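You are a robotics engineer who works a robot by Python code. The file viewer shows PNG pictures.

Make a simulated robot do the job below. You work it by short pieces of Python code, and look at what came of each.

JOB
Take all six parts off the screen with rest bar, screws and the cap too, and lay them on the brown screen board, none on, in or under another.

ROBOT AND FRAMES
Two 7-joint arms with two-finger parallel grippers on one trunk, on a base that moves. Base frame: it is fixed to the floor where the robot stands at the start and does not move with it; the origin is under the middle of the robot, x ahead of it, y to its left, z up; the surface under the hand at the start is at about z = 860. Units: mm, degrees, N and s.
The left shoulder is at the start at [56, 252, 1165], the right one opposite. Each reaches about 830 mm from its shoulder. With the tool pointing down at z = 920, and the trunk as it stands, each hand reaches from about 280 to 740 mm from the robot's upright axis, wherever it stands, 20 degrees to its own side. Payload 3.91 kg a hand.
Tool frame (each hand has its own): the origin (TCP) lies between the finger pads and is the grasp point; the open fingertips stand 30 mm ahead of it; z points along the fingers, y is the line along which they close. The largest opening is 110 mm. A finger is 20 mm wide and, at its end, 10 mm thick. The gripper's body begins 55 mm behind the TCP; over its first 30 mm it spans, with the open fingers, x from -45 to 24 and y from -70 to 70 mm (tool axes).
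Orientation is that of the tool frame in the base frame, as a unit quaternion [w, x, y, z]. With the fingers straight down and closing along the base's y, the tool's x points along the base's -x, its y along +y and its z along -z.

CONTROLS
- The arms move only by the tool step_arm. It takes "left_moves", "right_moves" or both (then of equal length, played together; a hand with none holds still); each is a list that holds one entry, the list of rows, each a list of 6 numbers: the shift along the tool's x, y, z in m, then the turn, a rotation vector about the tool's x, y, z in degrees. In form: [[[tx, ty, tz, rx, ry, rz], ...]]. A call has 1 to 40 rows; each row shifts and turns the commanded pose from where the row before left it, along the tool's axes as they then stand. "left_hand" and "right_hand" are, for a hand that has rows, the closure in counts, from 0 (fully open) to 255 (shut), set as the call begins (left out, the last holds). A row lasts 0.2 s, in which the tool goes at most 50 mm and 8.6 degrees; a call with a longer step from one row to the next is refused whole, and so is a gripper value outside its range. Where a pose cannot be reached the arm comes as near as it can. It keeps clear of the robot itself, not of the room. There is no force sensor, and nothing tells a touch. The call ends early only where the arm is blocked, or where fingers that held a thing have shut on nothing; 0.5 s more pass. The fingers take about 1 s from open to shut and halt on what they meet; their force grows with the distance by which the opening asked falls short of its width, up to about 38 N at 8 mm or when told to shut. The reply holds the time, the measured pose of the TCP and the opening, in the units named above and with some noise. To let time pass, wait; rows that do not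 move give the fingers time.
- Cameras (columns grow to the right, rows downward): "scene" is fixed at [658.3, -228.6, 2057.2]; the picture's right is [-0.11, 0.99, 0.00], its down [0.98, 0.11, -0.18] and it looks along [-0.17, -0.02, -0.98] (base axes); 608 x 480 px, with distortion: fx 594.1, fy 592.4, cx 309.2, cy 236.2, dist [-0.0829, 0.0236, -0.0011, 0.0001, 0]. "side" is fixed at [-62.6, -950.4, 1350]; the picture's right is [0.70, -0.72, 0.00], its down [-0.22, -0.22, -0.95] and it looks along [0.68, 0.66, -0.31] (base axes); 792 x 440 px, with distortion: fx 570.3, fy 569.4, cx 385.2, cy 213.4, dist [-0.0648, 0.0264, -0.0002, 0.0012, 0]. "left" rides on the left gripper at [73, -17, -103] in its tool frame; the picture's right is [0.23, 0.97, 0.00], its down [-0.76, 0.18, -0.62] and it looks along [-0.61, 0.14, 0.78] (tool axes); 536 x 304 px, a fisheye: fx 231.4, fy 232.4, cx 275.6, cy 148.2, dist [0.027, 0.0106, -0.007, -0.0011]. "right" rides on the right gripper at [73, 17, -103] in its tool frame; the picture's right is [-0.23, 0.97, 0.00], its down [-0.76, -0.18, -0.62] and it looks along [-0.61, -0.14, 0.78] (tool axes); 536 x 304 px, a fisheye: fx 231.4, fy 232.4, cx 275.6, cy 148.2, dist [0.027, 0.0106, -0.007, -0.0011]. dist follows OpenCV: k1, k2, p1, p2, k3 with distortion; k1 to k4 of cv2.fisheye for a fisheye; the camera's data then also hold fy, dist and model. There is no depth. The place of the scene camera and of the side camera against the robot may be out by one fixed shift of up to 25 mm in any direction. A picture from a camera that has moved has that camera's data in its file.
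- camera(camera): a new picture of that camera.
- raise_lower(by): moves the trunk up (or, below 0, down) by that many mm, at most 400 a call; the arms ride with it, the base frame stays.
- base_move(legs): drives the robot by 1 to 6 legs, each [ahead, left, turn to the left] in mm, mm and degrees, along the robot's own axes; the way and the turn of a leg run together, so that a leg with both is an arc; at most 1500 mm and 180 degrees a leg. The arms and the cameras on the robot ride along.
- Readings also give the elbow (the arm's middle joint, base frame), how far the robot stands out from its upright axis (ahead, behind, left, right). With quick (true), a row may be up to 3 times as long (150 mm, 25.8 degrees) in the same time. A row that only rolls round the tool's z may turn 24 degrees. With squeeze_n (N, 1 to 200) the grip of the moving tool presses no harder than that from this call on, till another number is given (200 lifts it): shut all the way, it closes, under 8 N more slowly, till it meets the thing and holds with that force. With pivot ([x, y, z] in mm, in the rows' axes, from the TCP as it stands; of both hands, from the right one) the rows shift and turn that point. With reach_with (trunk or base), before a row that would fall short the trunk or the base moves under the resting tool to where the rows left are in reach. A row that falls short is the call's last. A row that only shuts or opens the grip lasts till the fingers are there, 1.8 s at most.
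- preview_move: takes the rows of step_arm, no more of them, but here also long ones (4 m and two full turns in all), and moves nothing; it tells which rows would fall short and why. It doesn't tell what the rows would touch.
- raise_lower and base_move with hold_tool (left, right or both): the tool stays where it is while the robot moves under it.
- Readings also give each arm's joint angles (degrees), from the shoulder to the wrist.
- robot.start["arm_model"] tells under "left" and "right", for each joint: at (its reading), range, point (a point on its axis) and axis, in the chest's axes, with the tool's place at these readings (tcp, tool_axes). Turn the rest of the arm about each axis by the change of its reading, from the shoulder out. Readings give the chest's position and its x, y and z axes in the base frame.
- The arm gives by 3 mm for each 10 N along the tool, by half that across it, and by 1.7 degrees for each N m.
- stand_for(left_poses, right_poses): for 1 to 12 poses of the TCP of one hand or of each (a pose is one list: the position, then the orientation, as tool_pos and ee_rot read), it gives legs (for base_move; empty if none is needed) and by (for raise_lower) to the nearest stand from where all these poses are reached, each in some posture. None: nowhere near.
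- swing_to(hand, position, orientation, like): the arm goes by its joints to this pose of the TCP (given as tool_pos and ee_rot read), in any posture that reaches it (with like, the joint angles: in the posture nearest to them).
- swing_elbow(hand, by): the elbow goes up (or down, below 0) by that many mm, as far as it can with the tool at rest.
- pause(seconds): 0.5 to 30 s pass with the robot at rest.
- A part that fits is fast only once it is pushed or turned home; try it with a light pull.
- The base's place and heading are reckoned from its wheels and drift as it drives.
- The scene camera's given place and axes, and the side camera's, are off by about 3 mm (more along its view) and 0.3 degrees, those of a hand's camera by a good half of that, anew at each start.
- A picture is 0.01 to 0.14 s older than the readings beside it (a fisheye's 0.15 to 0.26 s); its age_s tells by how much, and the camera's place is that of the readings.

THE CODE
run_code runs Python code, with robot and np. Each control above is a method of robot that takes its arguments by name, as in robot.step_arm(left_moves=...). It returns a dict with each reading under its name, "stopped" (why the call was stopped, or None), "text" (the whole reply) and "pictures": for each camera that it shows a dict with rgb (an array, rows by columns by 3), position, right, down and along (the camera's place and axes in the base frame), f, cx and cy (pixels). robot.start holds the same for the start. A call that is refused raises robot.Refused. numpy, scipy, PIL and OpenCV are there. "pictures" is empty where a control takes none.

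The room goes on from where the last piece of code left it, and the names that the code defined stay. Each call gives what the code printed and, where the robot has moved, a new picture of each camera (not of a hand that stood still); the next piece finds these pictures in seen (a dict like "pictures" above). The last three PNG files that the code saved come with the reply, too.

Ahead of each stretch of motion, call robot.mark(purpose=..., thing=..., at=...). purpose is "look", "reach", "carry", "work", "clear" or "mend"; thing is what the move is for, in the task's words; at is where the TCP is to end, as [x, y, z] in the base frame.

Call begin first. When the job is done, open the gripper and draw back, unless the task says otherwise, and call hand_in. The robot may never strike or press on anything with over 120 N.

Request:
begin()

```text
The code runs in /workdir/runs/start0.
time: 0.0
left_tool_pos: [583.7, 131.1, 1318.2]
left_ee_rot: [0.001, 0.0, 1.0, 0.0]
left_gripper_width: 110.1
left_joint angles: [152.0, -1.6, -118.3, 21.9, 130.7, -115.2, 23.1]
left_elbow: [323.3, 214.8, 1358.3]
right_tool_pos: [385.4, -195.1, 1232.6]
right_ee_rot: [0.0, -0.001, 1.0, 0.0]
right_gripper_width: 109.8
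right_joint angles: [4.1, 146.2, 47.5, 109.0, -37.4, 84.0, -130.1]
right_elbow: [174.0, -419.5, 1432.1]
trunk travel left (down, up): [-426.0, 88.0]
robot x, y, heading: [-0.5, 1.7, 0.3]
stands out: [633.0, 280.0, 316.0, 496.0]
chest position: [38.5, 0.3, 1173.8]
chest axes: [[0.9142, 0.0, -0.4053], [0.0, 1.0, 0.0], [0.4053, 0.0, 0.9142]]
at 0 s; pictures: scene, right, left, side
```

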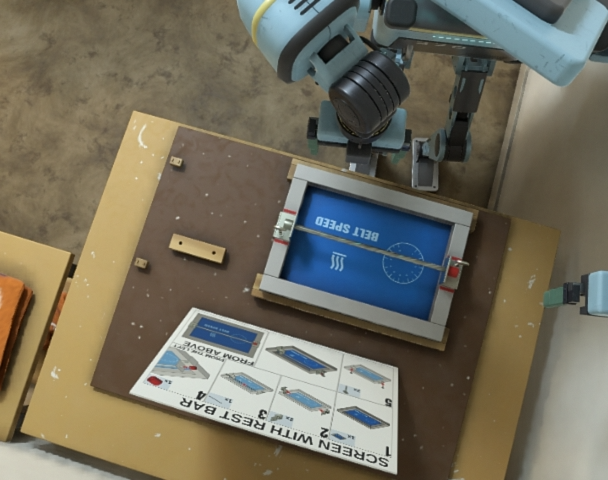

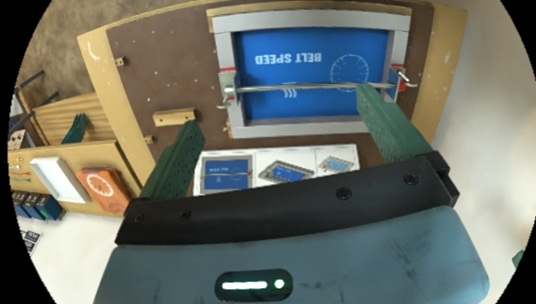

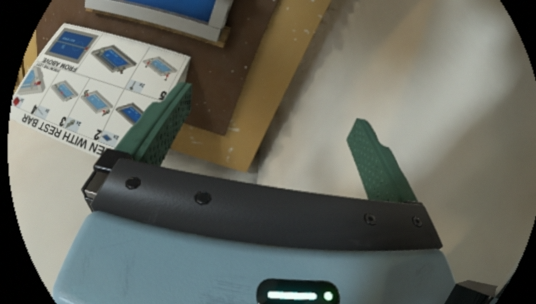

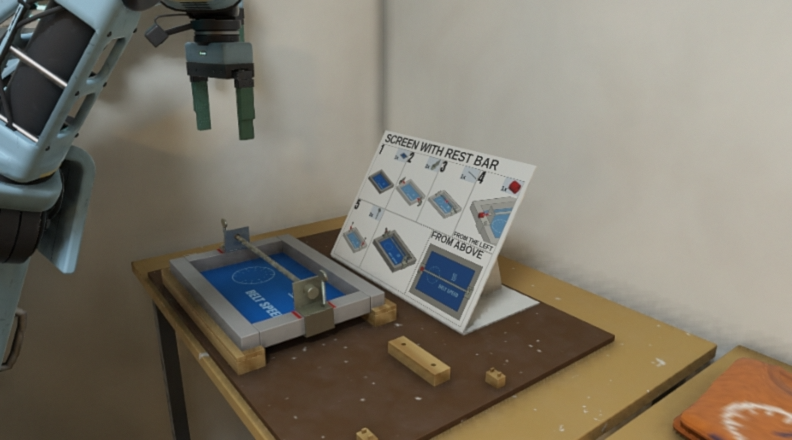

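```python
import cv2, json
from PIL import Image
print(robot.start.keys())
print(robot.start['arm_model'])
P=robot.start['pictures']
for k,v in P.items():
    print(k,{a:b for a,b in v.items() if a!='rgb'})
def crop(img,box,s,name):
    im=Image.fromarray(img).crop(box)
    im=im.resize((im.width*s,im.height*s),Image.BICUBIC); im.save(name)
crop(P['side']['rgb'],(320,120,550,340),5,'a.png')
crop(P['side']['rgb'],(150,200,410,380),5,'b.png')
crop(P['scene']['rgb'],(240,150,490,360),5,'c.png')
```

```text
dict_keys(['stopped', 'text', 'time', 'left_tool_pos', 'left_ee_rot', 'left_gripper_width', 'left_joint angles', 'left_elbow', 'right_tool_pos', 'right_ee_rot', 'right_gripper_width', 'right_joint angles', 'right_elbow', 'trunk travel left (down, up)', 'robot x, y, heading', 'stands out', 'chest position', 'chest axes', 'pictures', 'arm_model'])
{'left': {'at': [151.96, -1.62, -118.29, 21.88, 130.74, -115.17, 23.07], 'range': [[-66.0, 170.0], [-23.0, 147.0], [-147.0, 147.0], [2.0, 144.0], [-164.0, 164.0], [-115.0, 115.0], [-172.0, 172.0]], 'point': [[20.0, 182.0, 0.0], [20.0, 252.0, 0.0], [66.9, 249.2, 88.1], [188.6, 216.2, 286.3], [240.3, 205.5, 374.5], [363.0, 131.5, 526.5], [385.4, 131.5, 476.2]], 'axis': [[0.0, -1.0, 0.0], [-0.8826, 0.0, 0.47], [-0.4699, 0.0283, -0.8823], [0.7835, 0.4738, -0.4021], [-0.5876, 0.3542, -0.7275], [-0.358, -0.9201, -0.1589], [-0.4069, 0.0006, 0.9135]], 'slides': [False, False, False, False, False, False, False], 'tcp': [440.3, 131.4, 352.9], 'tool_axes': [[-0.9135, -0.0002, -0.4069], [0.0001, 1.0, -0.0007], [0.4069, -0.0006, -0.9135]]}, 'right': {'at': [4.14, 146.17, 47.54, 108.98, -37.35, 83.98, -130.11], 'range': [[-66.0, 170.0], [-23.0, 147.0], [-147.0, 147.0], [2.0, 144.0], [-164.0, 164.0], [-115.0, 115.0], [-172.0, 172.0]], 'point':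 [[20.0, -182.0, 0.0], [20.0, -252.0, 0.0], [14.0, -307.6, 82.7], [19.3, -418.9, 289.5], [85.7, -353.9, 333.6], [216.9, -195.1, 367.9], [239.2, -195.1, 317.6]], 'axis': [[0.0, -1.0, 0.0], [-0.9974, 0.0, -0.0722], [-0.06, -0.5568, 0.8285], [-0.763, 0.5607, 0.3216], [0.6281, 0.7606, 0.164], [-0.6991, 0.6442, -0.3102], [0.4056, 0.0, -0.9141]], 'slides': [False, False, False, False, False, False, False], 'tcp': [293.9, -195.0, 194.2], 'tool_axes': [[-0.9141, -0.0001, -0.4056], [-0.0001, 1.0, 0.0], [0.4056, 0.0, -0.9141]]}}
scene {'position': array([ 658.3, -228.6, 2057.2]), 'right': array([-0.1148,  0.9934,  0.    ]), 'down': array([ 0.9779,  0.113 , -0.176 ]), 'along': array([-0.1748, -0.0202, -0.9844]), 'f': 594.1, 'cx': 309.2, 'cy': 236.2, 'fy': 592.4, 'dist': array([-0.0829,  0.0236, -0.0011,  0.0001,  0.    ]), 'model': 'radial', 'age_s': 0.048}
right {'position': array([ 313.1, -176.9, 1333.7]), 'right': array([ 2.277e-01,  9.738e-01, -1.000e-04]), 'down': array([ 0.761 , -0.1779,  0.624 ]), 'along': array([ 0.6075, -0.1422, -0.7815]), 'f': 231.4, 'cx': 275.6, 'cy': 148.2, 'fy': 232.4, 'dist': array([ 0.027 ,  0.0106, -0.007 , -0.0011]), 'model': 'fisheye', 'age_s': 0.224}
left {'position': array([ 511.9,  115. , 1419.9]), 'right': array([-0.2295,  0.9733, -0.0021]), 'down': array([0.7596, 0.1804, 0.6248]), 'along': array([ 0.6085,  0.1417, -0.7809]), 'f': 231.4, 'cx': 275.6, 'cy': 148.2, 'fy': 232.4, 'dist': array([ 0.027 ,  0.0106, -0.007 , -0.0011]), 'model': 'fisheye', 'age_s': 0.201}
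side {'position': array([ -62.6, -950.4, 1350. ]), 'right': array([ 0.6957, -0.7184,  0.    ]), 'down': array([-0.2248, -0.2177, -0.9498]), 'along': array([ 0.6823,  0.6607, -0.313 ]), 'f': 570.3, 'cx': 385.2, 'cy': 213.4, 'fy': 569.4, 'dist': array([-0.0648,  0.0264, -0.0002,  0.0012,  0.    ]), 'model': 'radial', 'age_s': 0.032}
at 0 s; pictures: a.png, b.png, c.png
```

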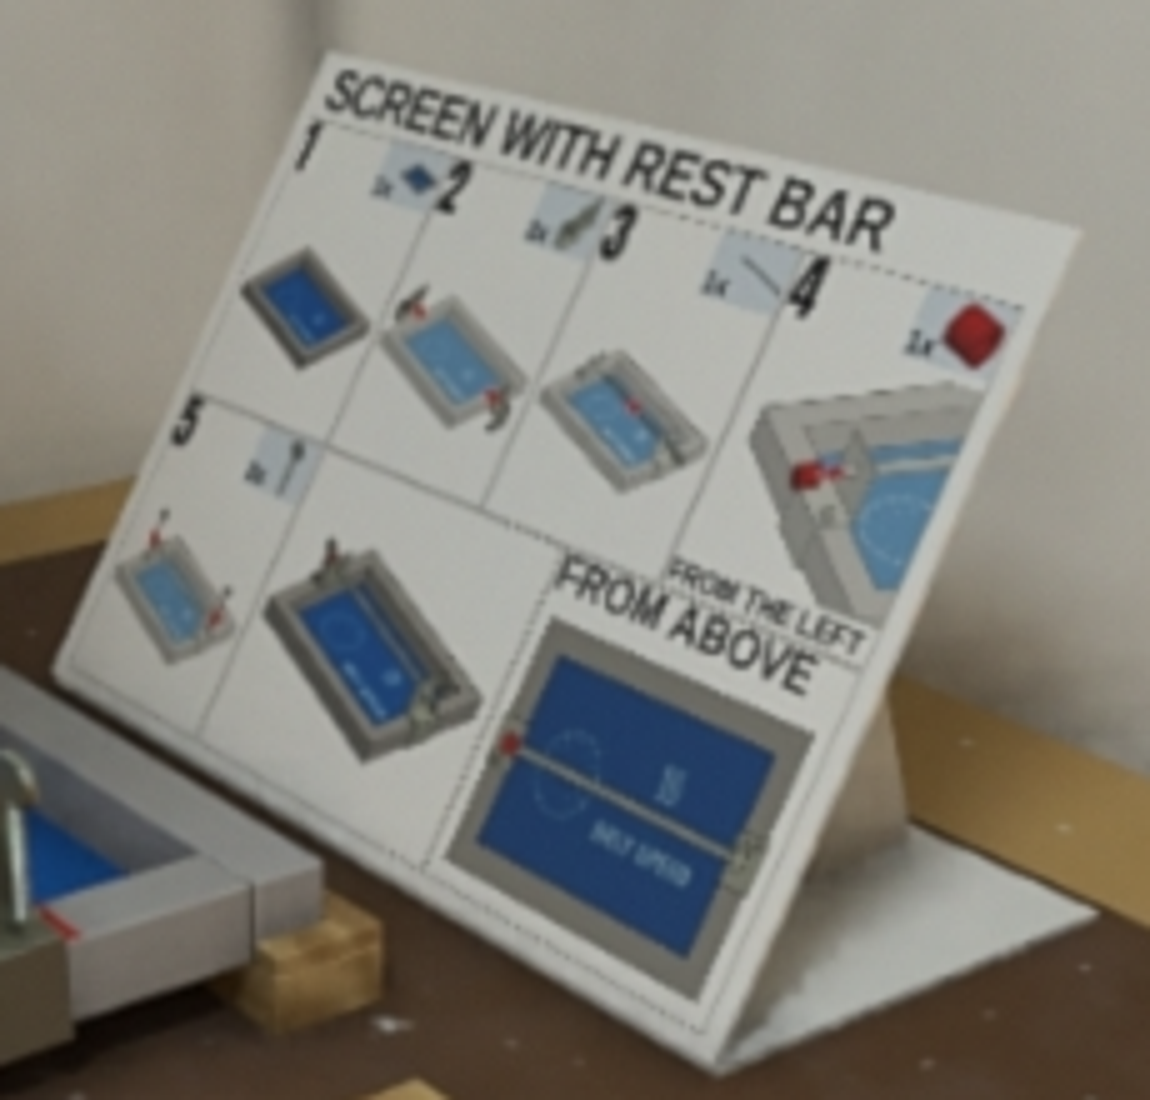

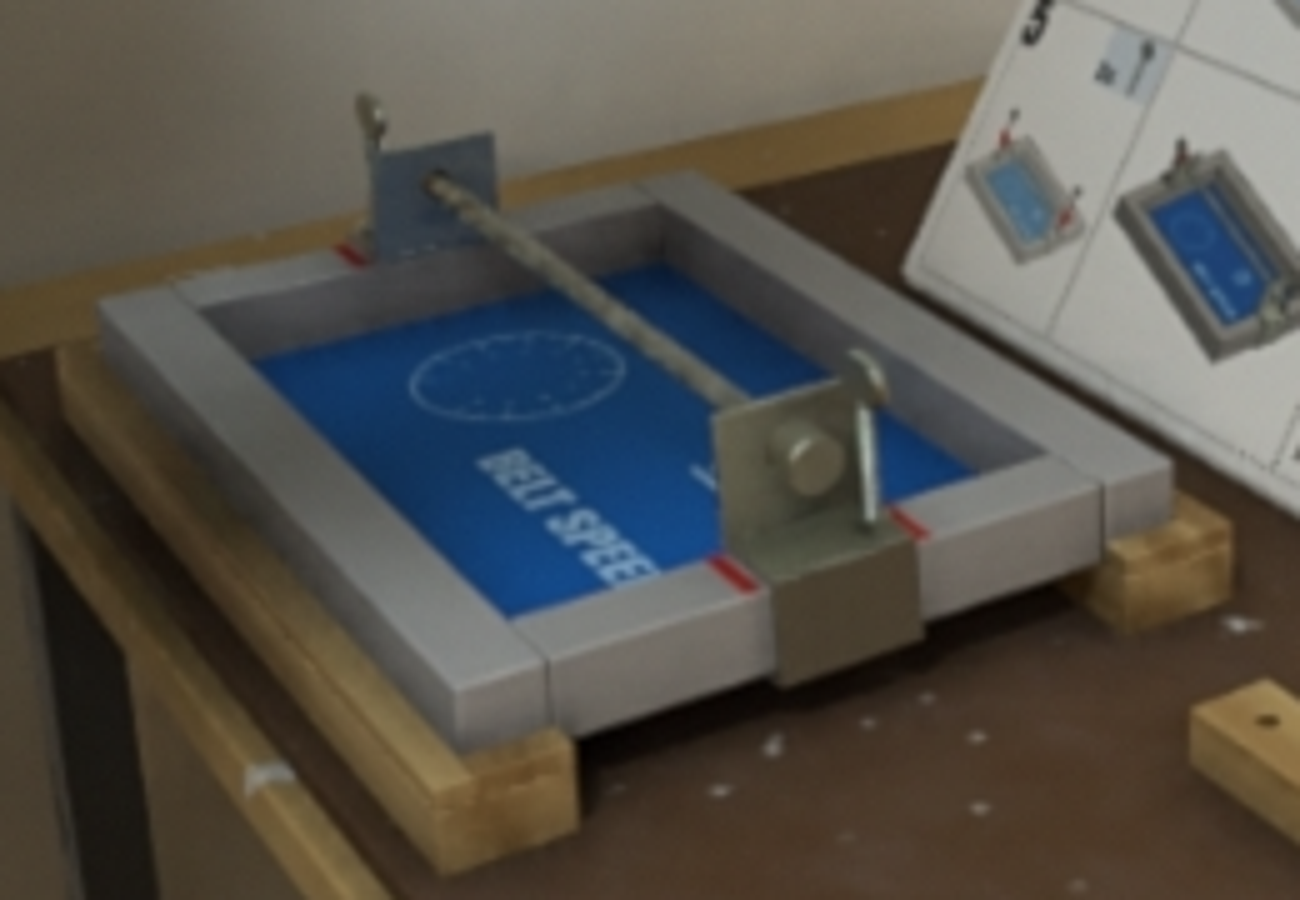

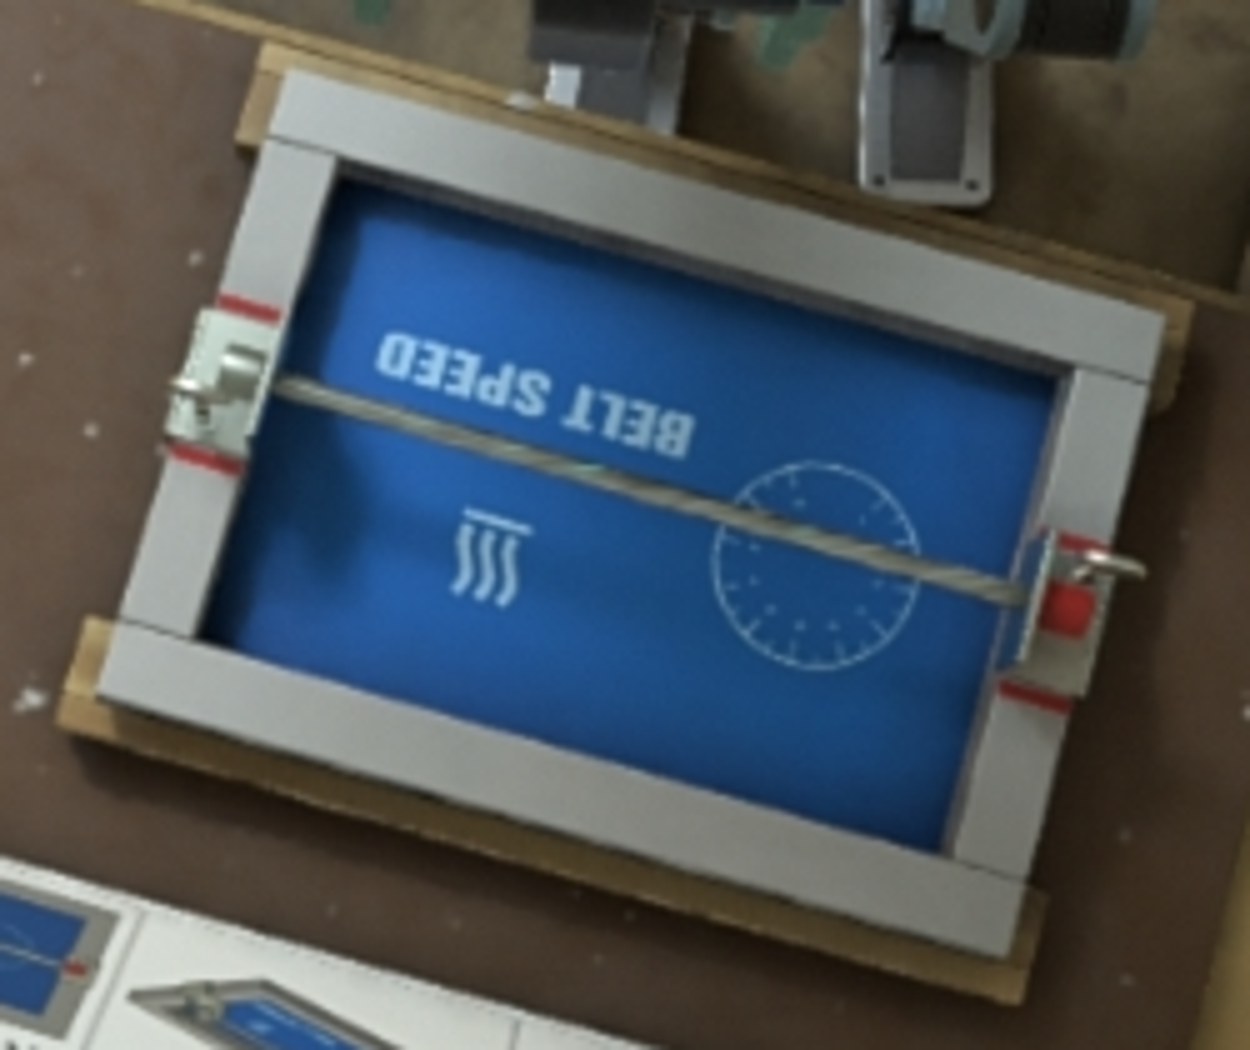

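```python
def avg(cam,n=8):
    L=[robot.camera(camera=cam)['pictures'][cam] for _ in range(n)]
    d=dict(L[-1]); d['rgb']=np.clip(np.mean([l['rgb'].astype(float) for l in L],0)+.5,0,255).astype(np.uint8)
    return d
A={c:avg(c) for c in ['scene','side','left','right']}
def crop(img,box,s,name,rot=0):
    im=Image.fromarray(img).crop(box)
    im=im.resize((int(im.width*s),int(im.height*s)),Image.LANCZOS)
    if rot: im=im.rotate(rot,expand=True)
    im.save(name)
crop(A['scene']['rgb'],(120,300,410,480),5,'a.png',180)
crop(A['right']['rgb'],(190,0,440,200),5,'b.png')
crop(A['left']['rgb'],(0,10,210,170),6,'c.png',180)
```

```text
at 0 s; pictures: a.png, b.png, c.png
```

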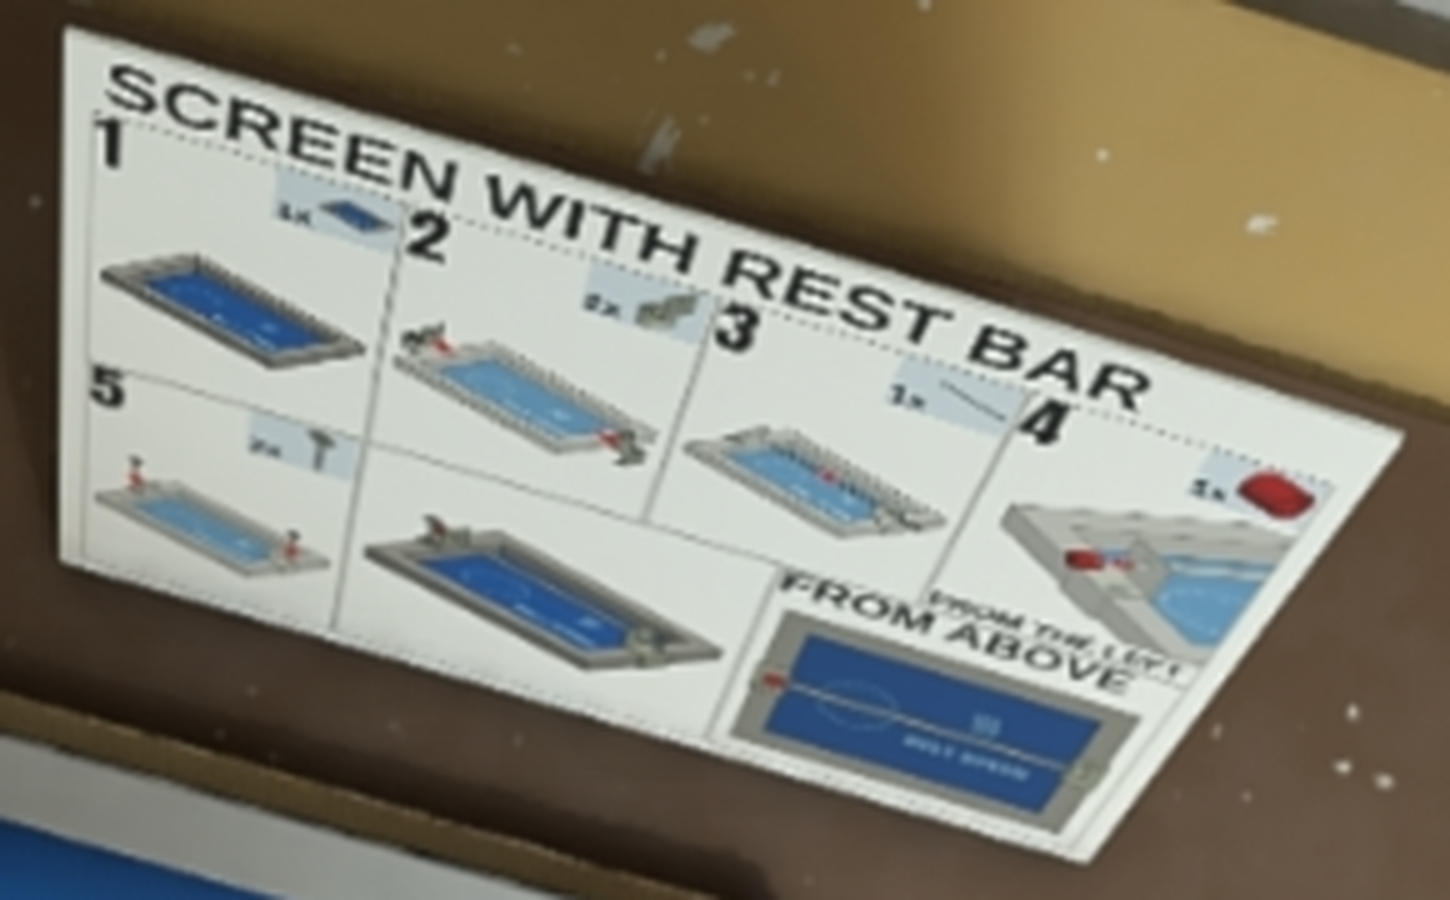

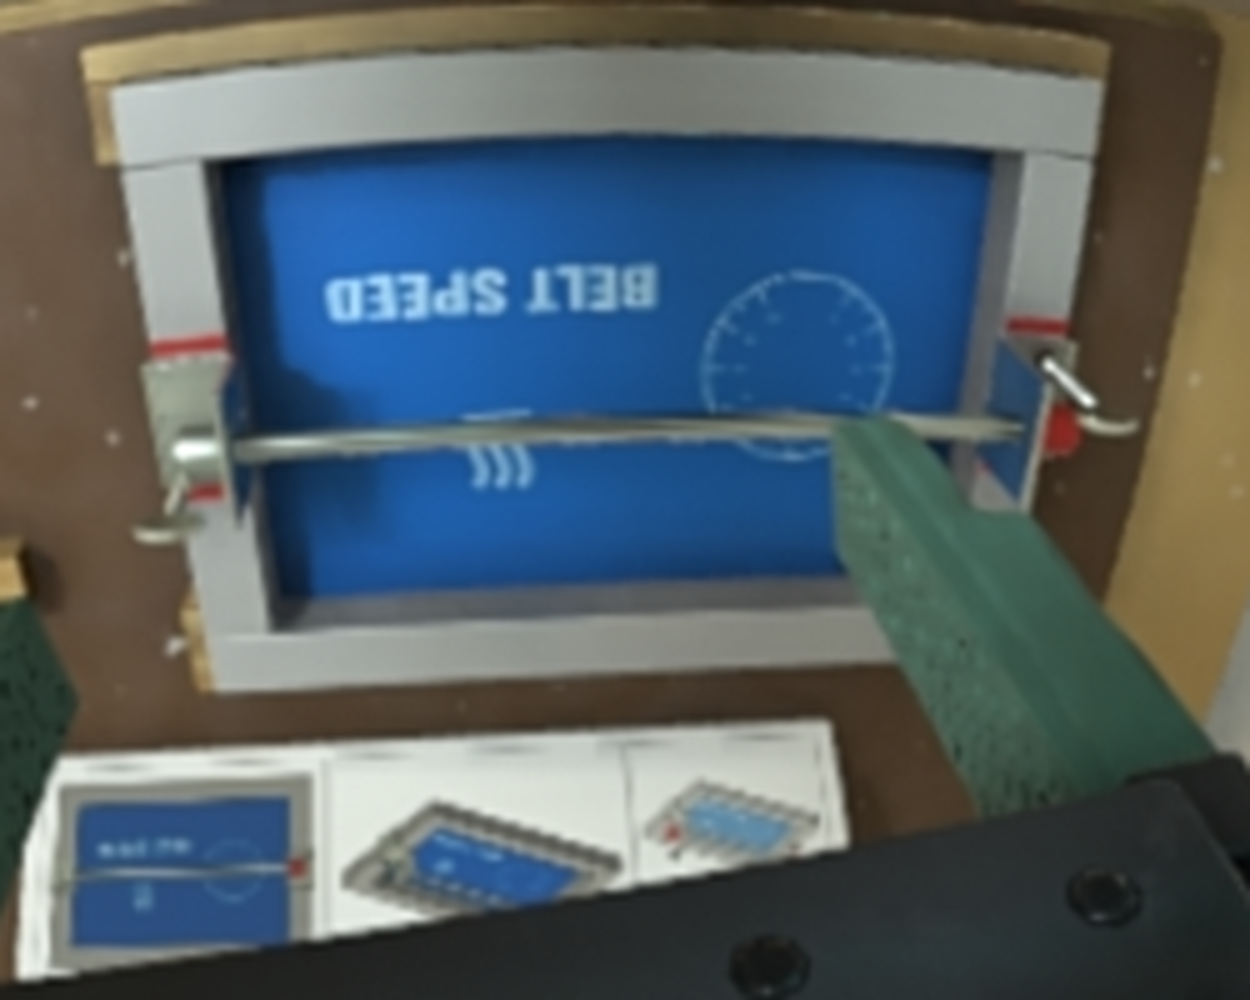

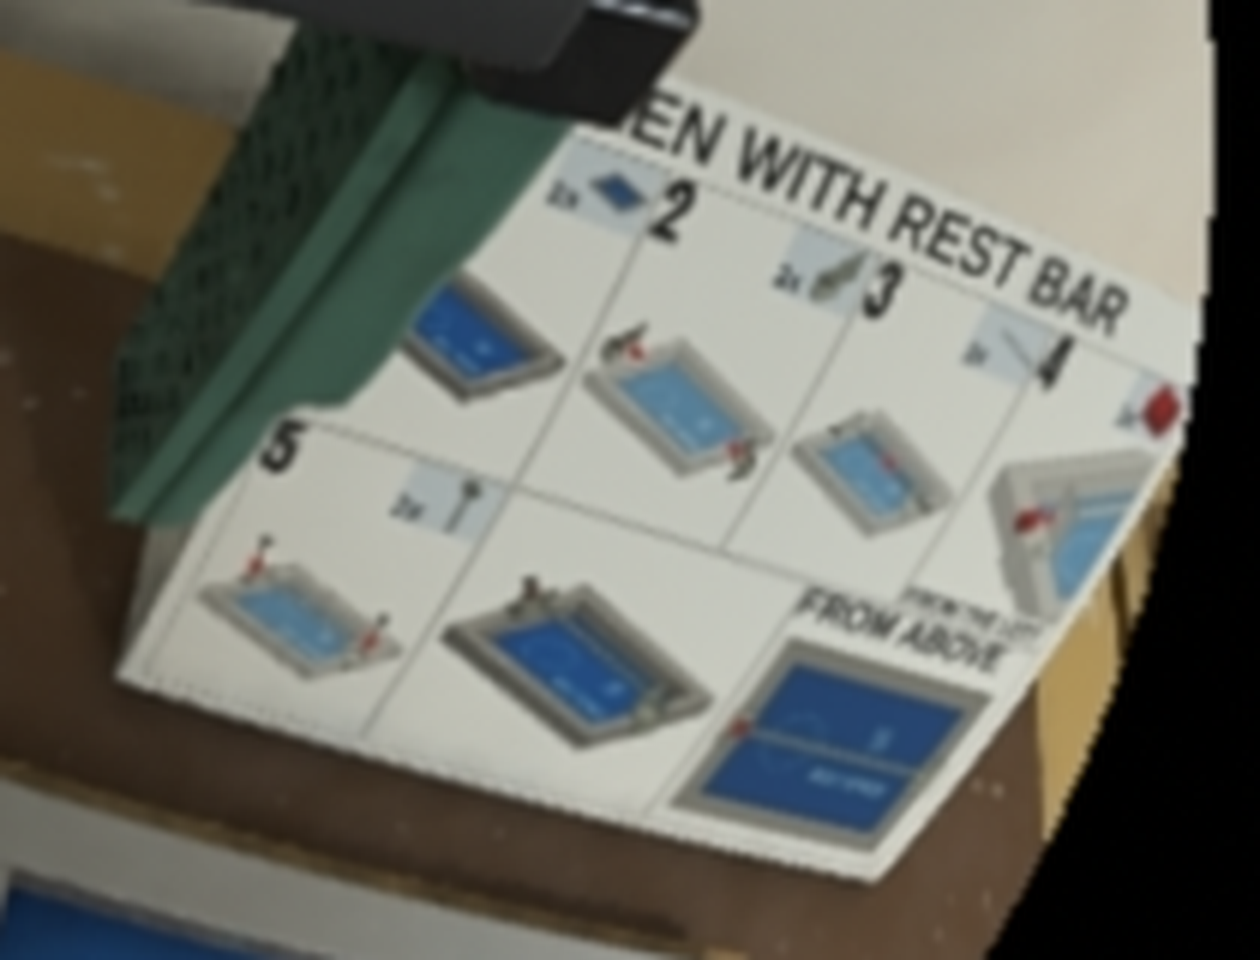

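```python
from scipy.spatial.transform import Rotation as Rot
from scipy.optimize import least_squares
def Rm(c): 
    M=np.array([c['right'],c['down'],c['along']],float)
    u,s,vt=np.linalg.svd(M); return u@vt
def K(c): return np.array([[c['f'],0,c['cx']],[0,c.get('fy',c['f']),c['cy']],[0,0,1.]])
def proj(c,X):
    X=np.atleast_2d(np.array(X,float)); Y=(X-c['position'])@Rm(c).T
    if c['model']=='fisheye':
        r=np.hypot(Y[:,0],Y[:,1]); th=np.arctan2(r,Y[:,2]); k=c['dist']
        td=th*(1+k[0]*th**2+k[1]*th**4+k[2]*th**6+k[3]*th**8)
        return np.c_[c['cx']+c['f']*td*Y[:,0]/r, c['cy']+c['fy']*td*Y[:,1]/r]
    return cv2.projectPoints(Y.reshape(-1,1,3),np.zeros(3),np.zeros(3),K(c),np.array(c['dist'],float))[0].reshape(-1,2)
def ray(c,uv):
    p=np.array(uv,float).reshape(1,1,2)
    if c['model']=='fisheye':
        x=(uv[0]-c['cx'])/c['f']; y=(uv[1]-c['cy'])/c['fy']; td=np.hypot(x,y); th=td; k=c['dist']
        for _ in range(30): th=td/(1+k[0]*th**2+k[1]*th**4+k[2]*th**6+k[3]*th**8)
        d=np.array([np.sin(th)*x/td,np.sin(th)*y/td,np.cos(th)])
    else:
        n=cv2.undistortPoints(p,K(c),np.array(c['dist'],float)).ravel(); d=np.array([n[0],n[1],1.])
    d=Rm(c).T@d; return d/np.linalg.norm(d)
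def onz(c,uv,z):
    d=ray(c,uv); return c['position']+d*(z-c['position'][2])/d[2]
def tri(obs):
    M=np.zeros((3,3)); b=np.zeros(3)
    for c,uv in obs:
        d=ray(c,uv); Q=np.eye(3)-np.outer(d,d); M+=Q; b+=Q@c['position']
    X=np.linalg.solve(M,b)
    return X,[np.round(proj(c,X)[0]-uv,1) for c,uv in obs]
from PIL import ImageDraw
def zoom(c,box,s,name=None,grid=10,pts=None,lines=None):
    im=Image.fromarray(c['rgb']).crop(box); im=im.resize((im.width*s,im.height*s),Image.BICUBIC)
    d=ImageDraw.Draw(im)
    f=lambda p:((p[0]-box[0]+.5)*s,(p[1]-box[1]+.5)*s)
    if grid:
        for x in range((box[0]//grid+1)*grid,box[2],grid):
            X=f((x,0))[0]; d.line([(X,0),(X,8)],fill='yellow'); d.text((X+2,8),str(x),fill='yellow')
        for y in range((box[1]//grid+1)*grid,box[3],grid):
            Y=f((0,y))[1]; d.line([(0,Y),(8,Y)],fill='yellow'); d.text((10,Y-4),str(y),fill='yellow')
    if pts is not None:
        for p in proj(c,pts):
            x,y=f(p); d.ellipse([x-3,y-3,x+3,y+3],outline='magenta')
    if lines is not None:
        for L in lines:
            L=np.array(L,float); Q=np.concatenate([np.linspace(L[i],L[i+1],8) for i in range(len(L)-1)])
            d.line([f(p) for p in proj(c,Q)],fill='lime',width=1)
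    if name: im.save(name)
    return im
def side_by(ims,name):
    W=sum(i.width for i in ims); H=max(i.height for i in ims); o=Image.new('RGB',(W,H)); x=0
    for i in ims: o.paste(i,(x,0)); x+=i.width
    o.save(name)
np.set_printoptions(precision=1,suppress=True)
side_by([zoom(A['side'],(210,210,260,270),12),zoom(A['side'],(285,262,345,342),12)],'a.png')
side_by([zoom(A['scene'],(262,200,312,255),14),zoom(A['scene'],(430,245,480,300),14)],'b.png')
side_by([zoom(A['right'],(205,58,255,118),14),zoom(A['right'],(375,55,425,115),14)],'c.png')
```

```text
at 0 s; pictures: a.png, b.png, c.png
```

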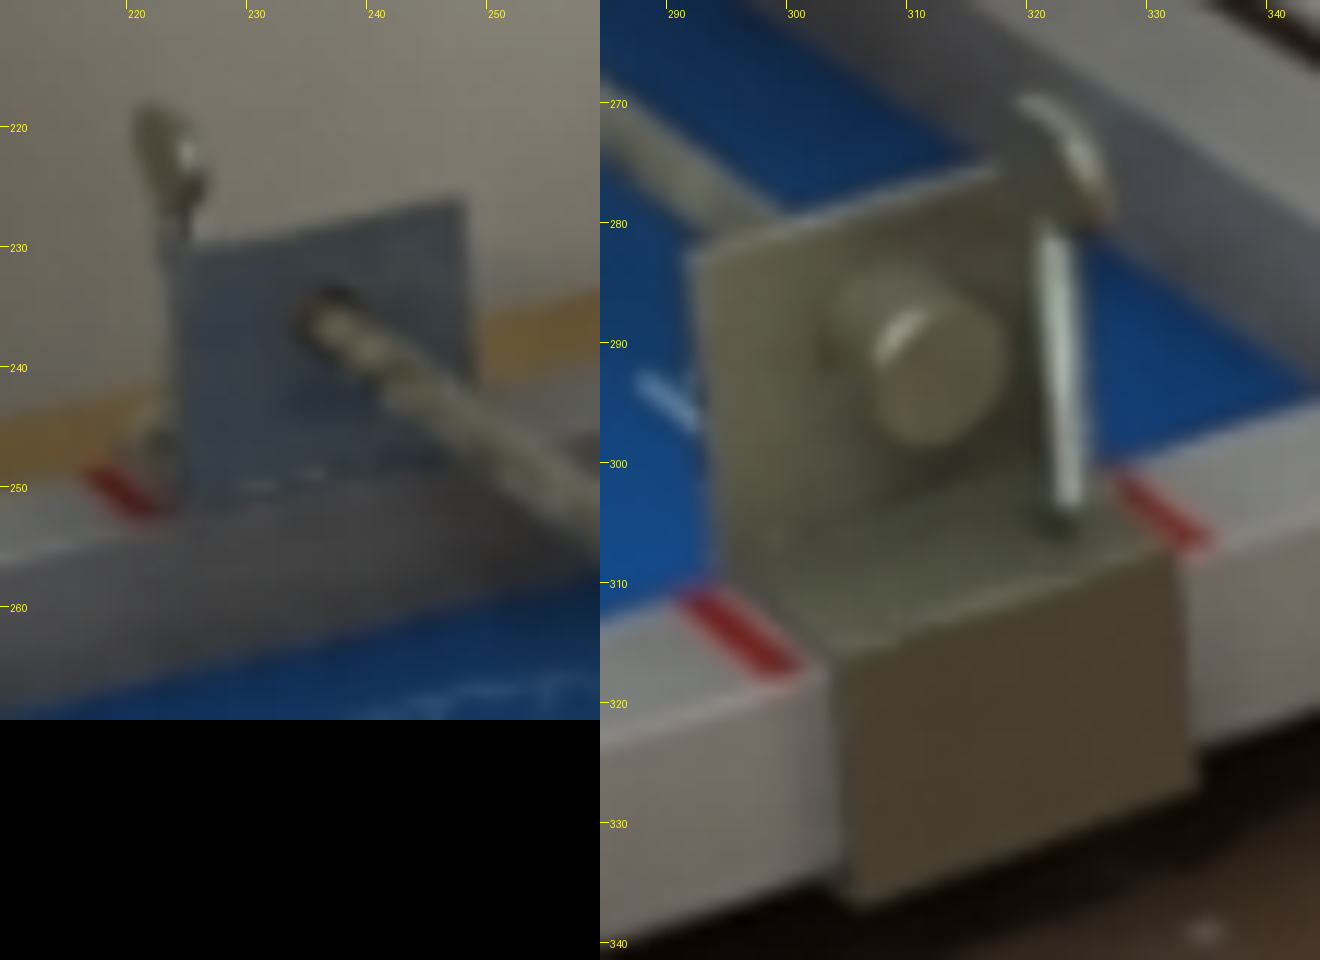

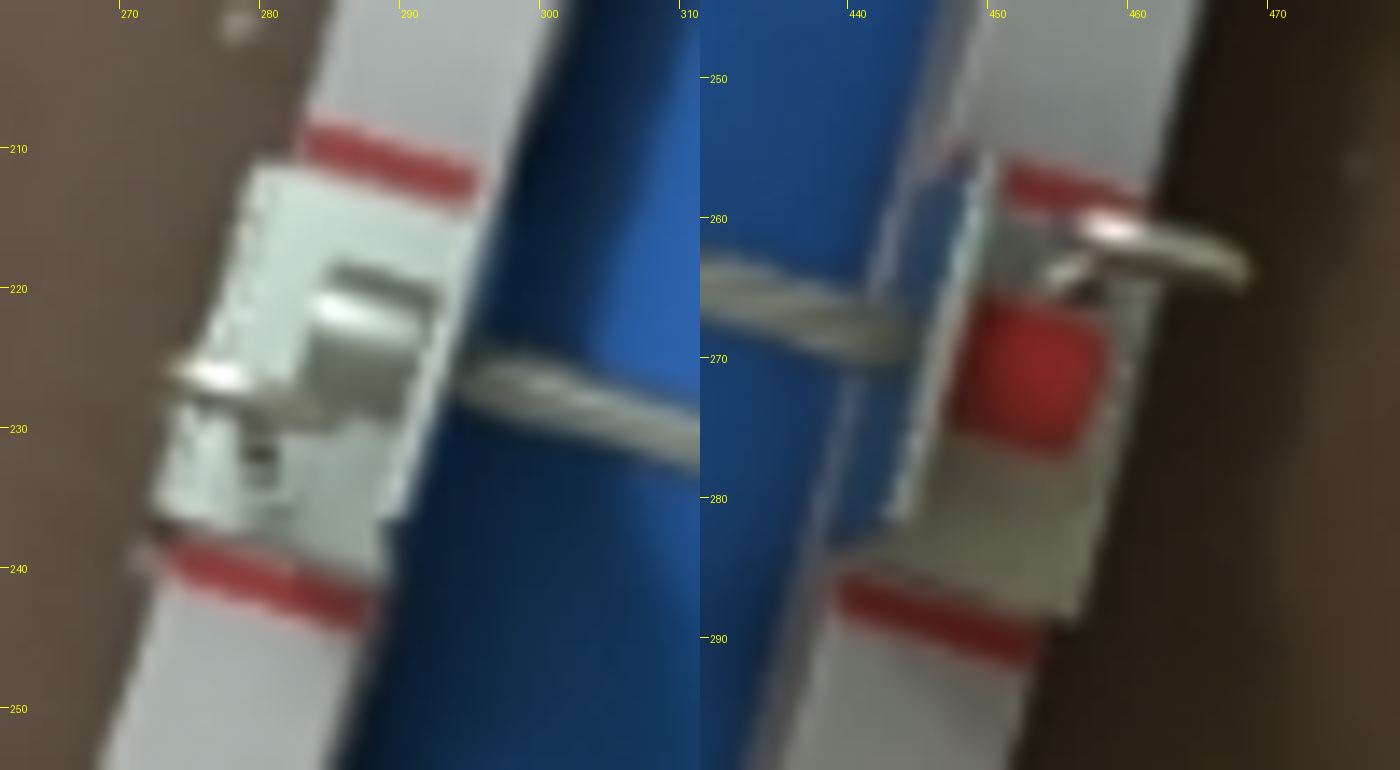

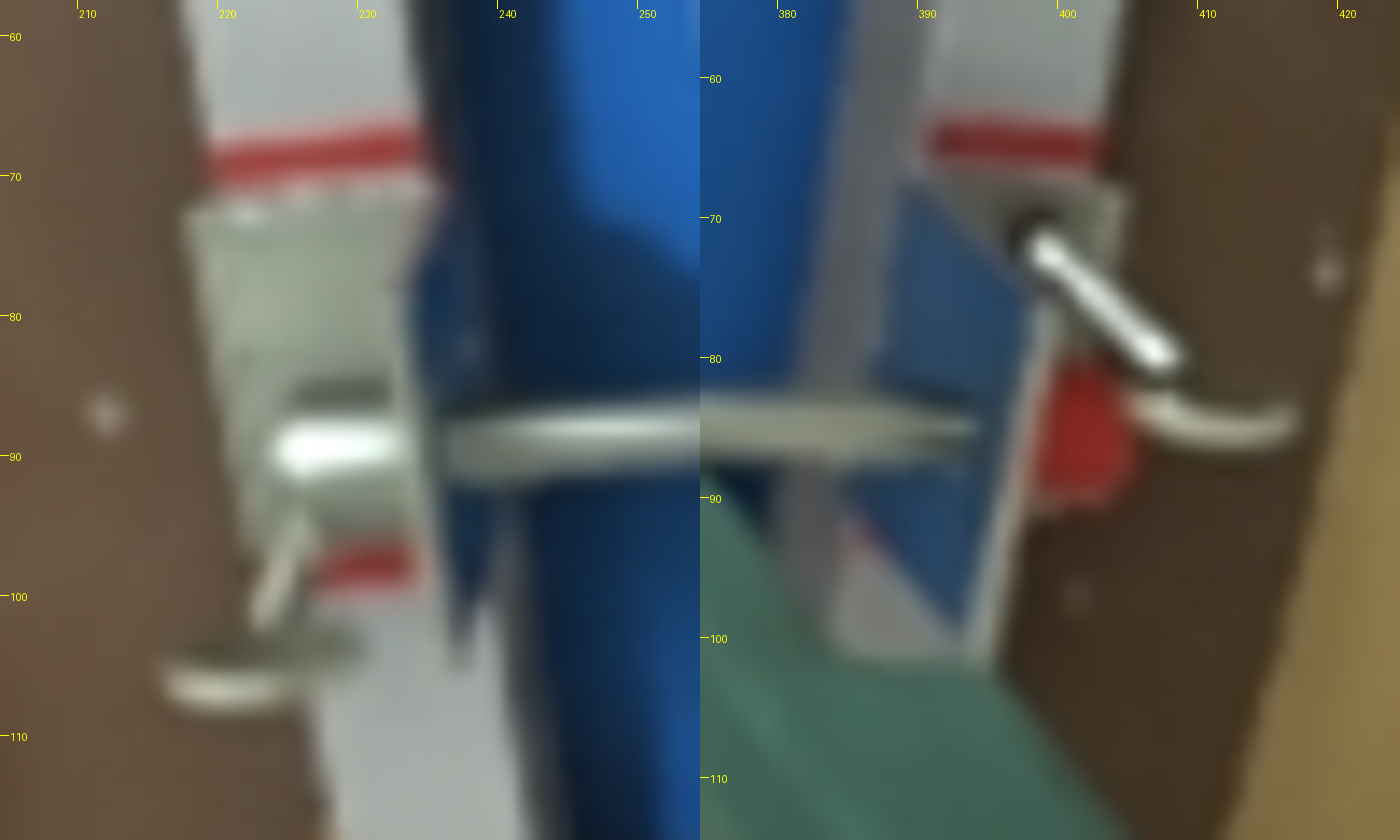

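```python
zoom(A['scene'],(240,150,490,360),6,'a.png')
zoom(A['right'],(195,0,445,150),6,'b.png')
zoom(A['side'],(150,210,410,380),6,'c.png')
```

```text
at 0 s; pictures: a.png, b.png, c.png
```

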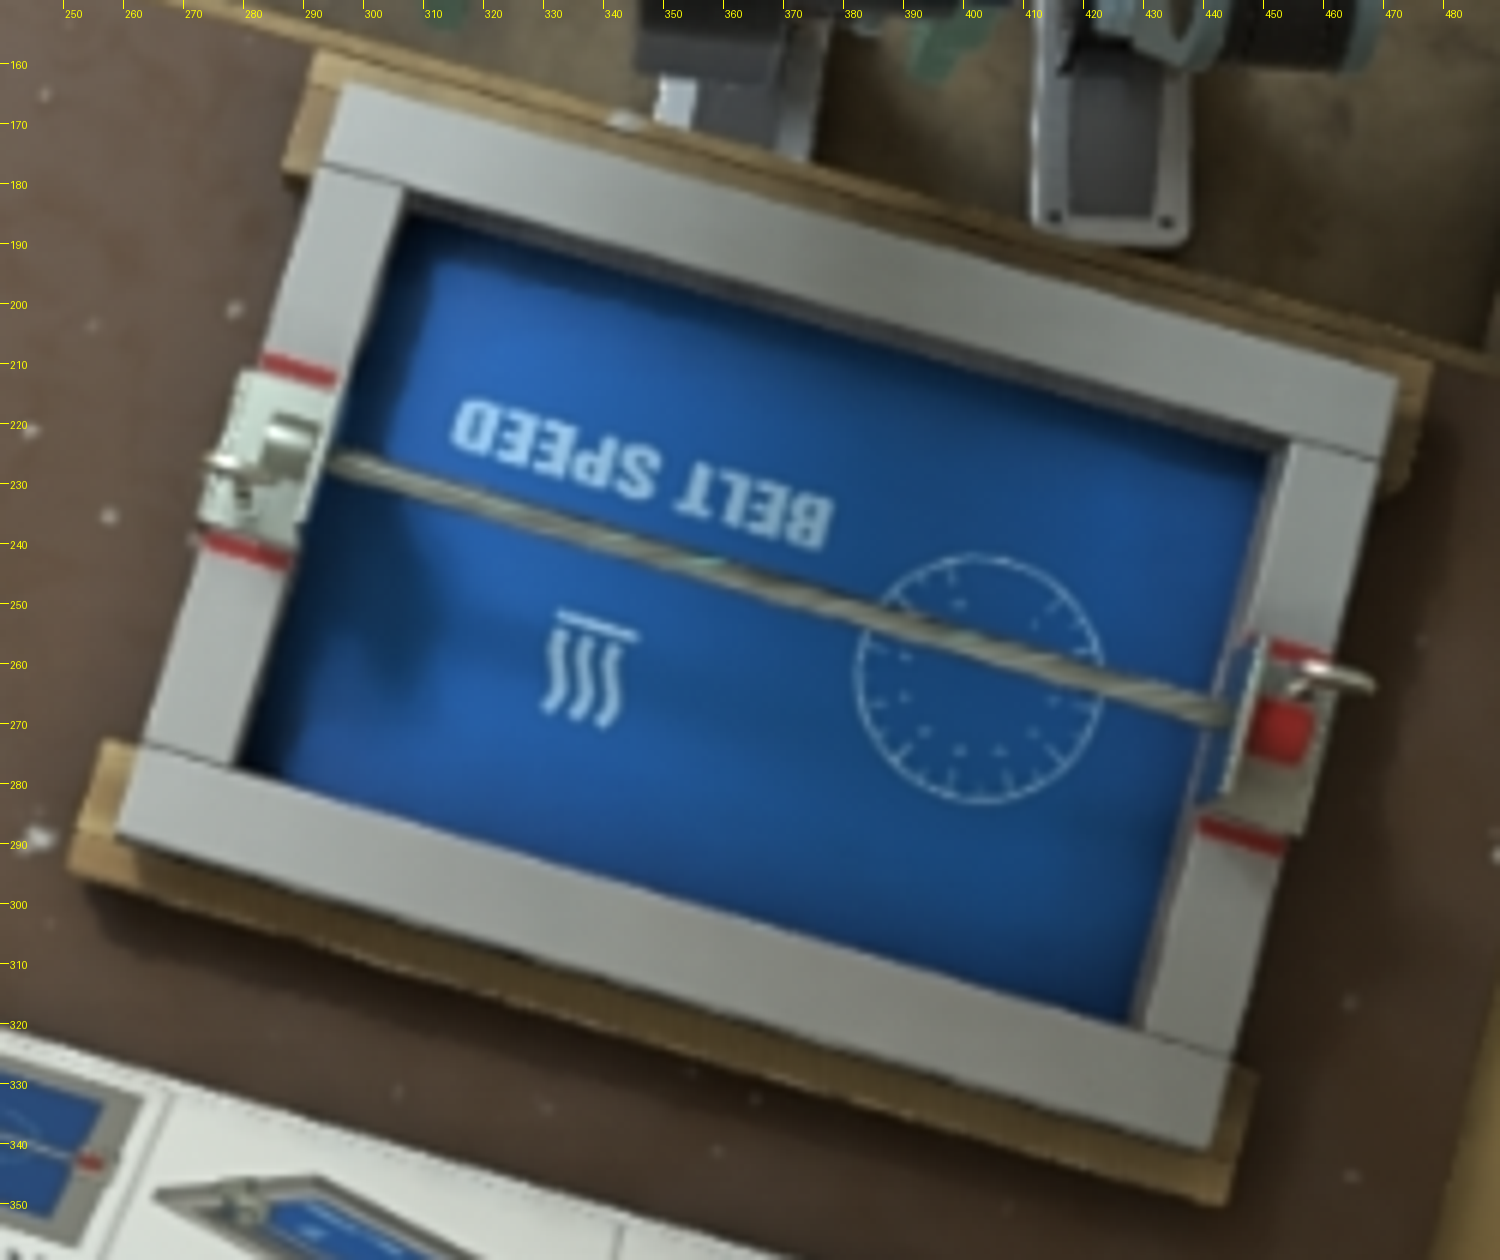

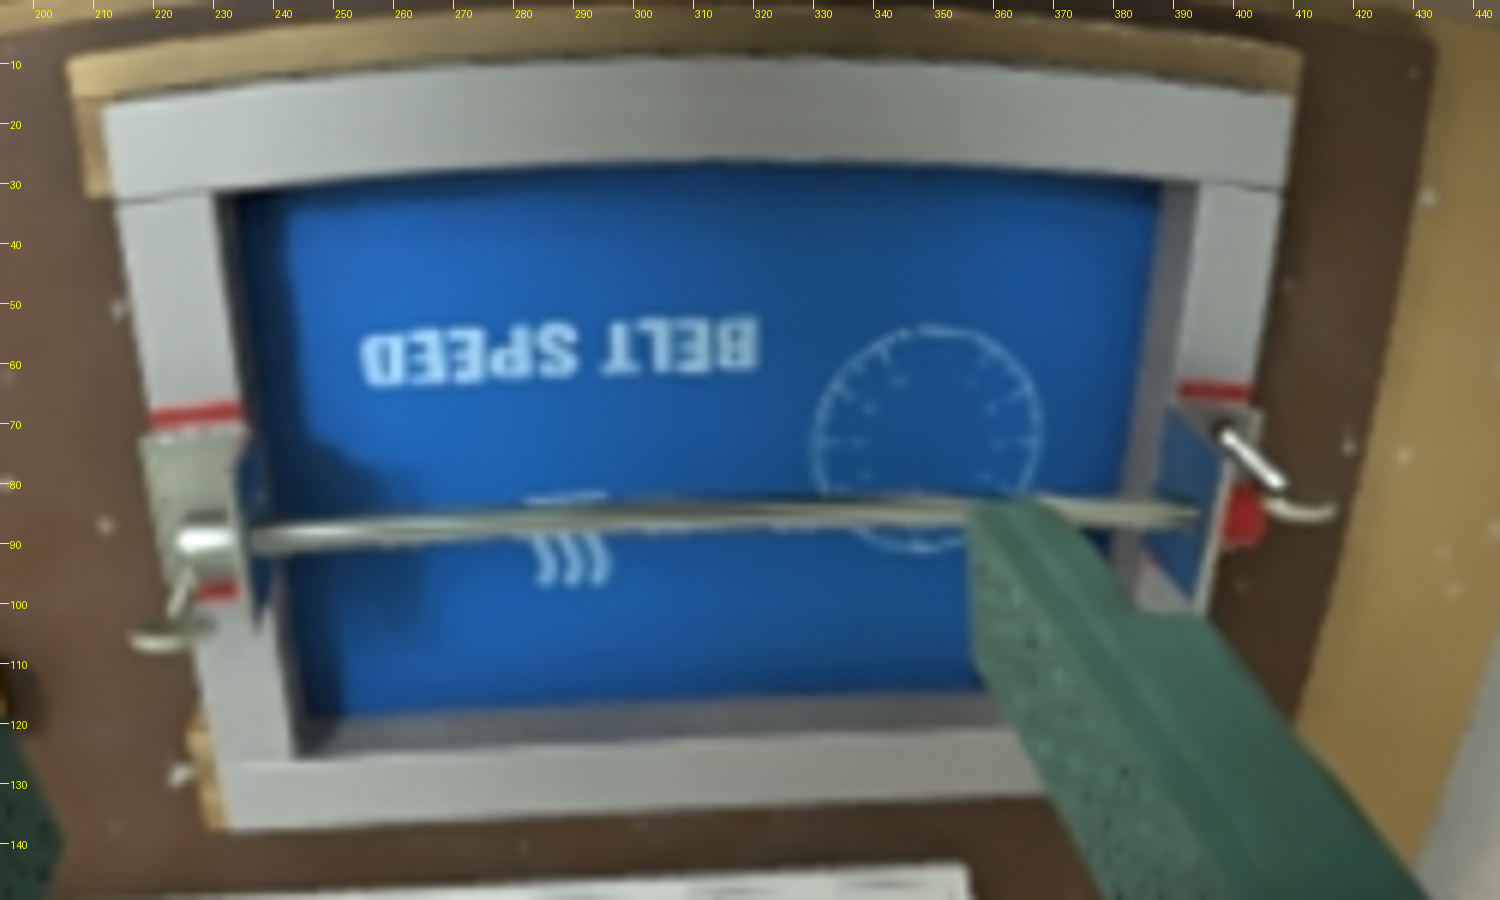

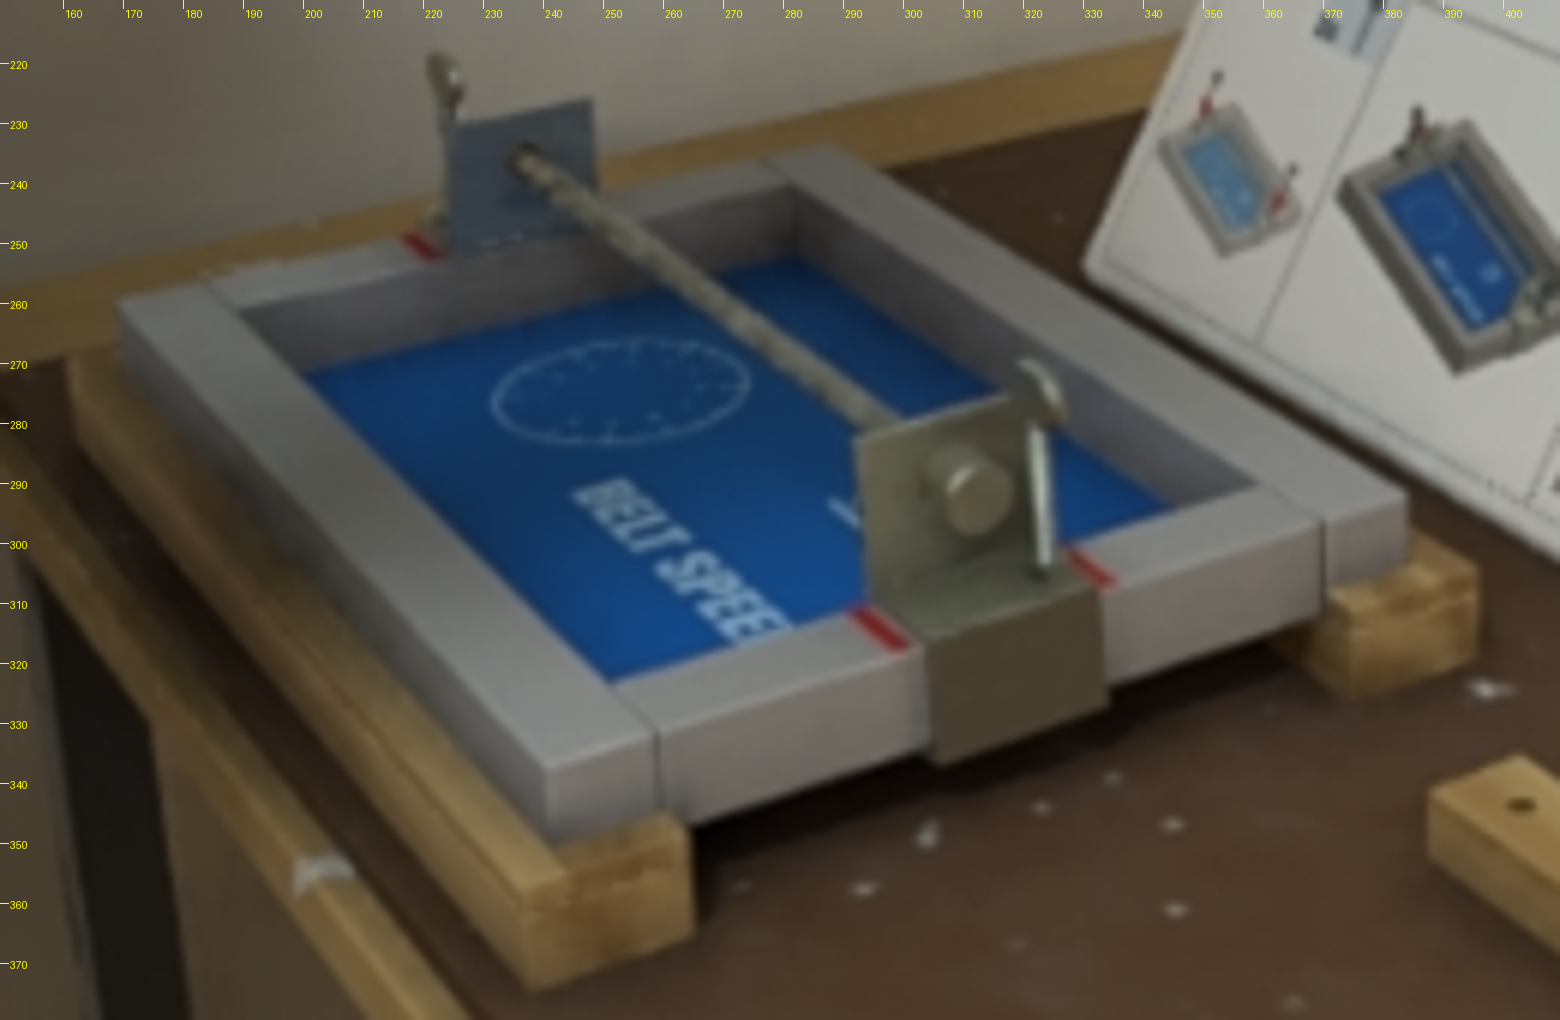

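```python
zoom(A['left'],(0,0,300,180),5,'a.png')
zoom(A['right'],(80,0,380,200),5,'b.png')
zoom(A['scene'],(80,110,330,420),5,'c.png')
```

```text
at 0 s; pictures: a.png, b.png, c.png
```

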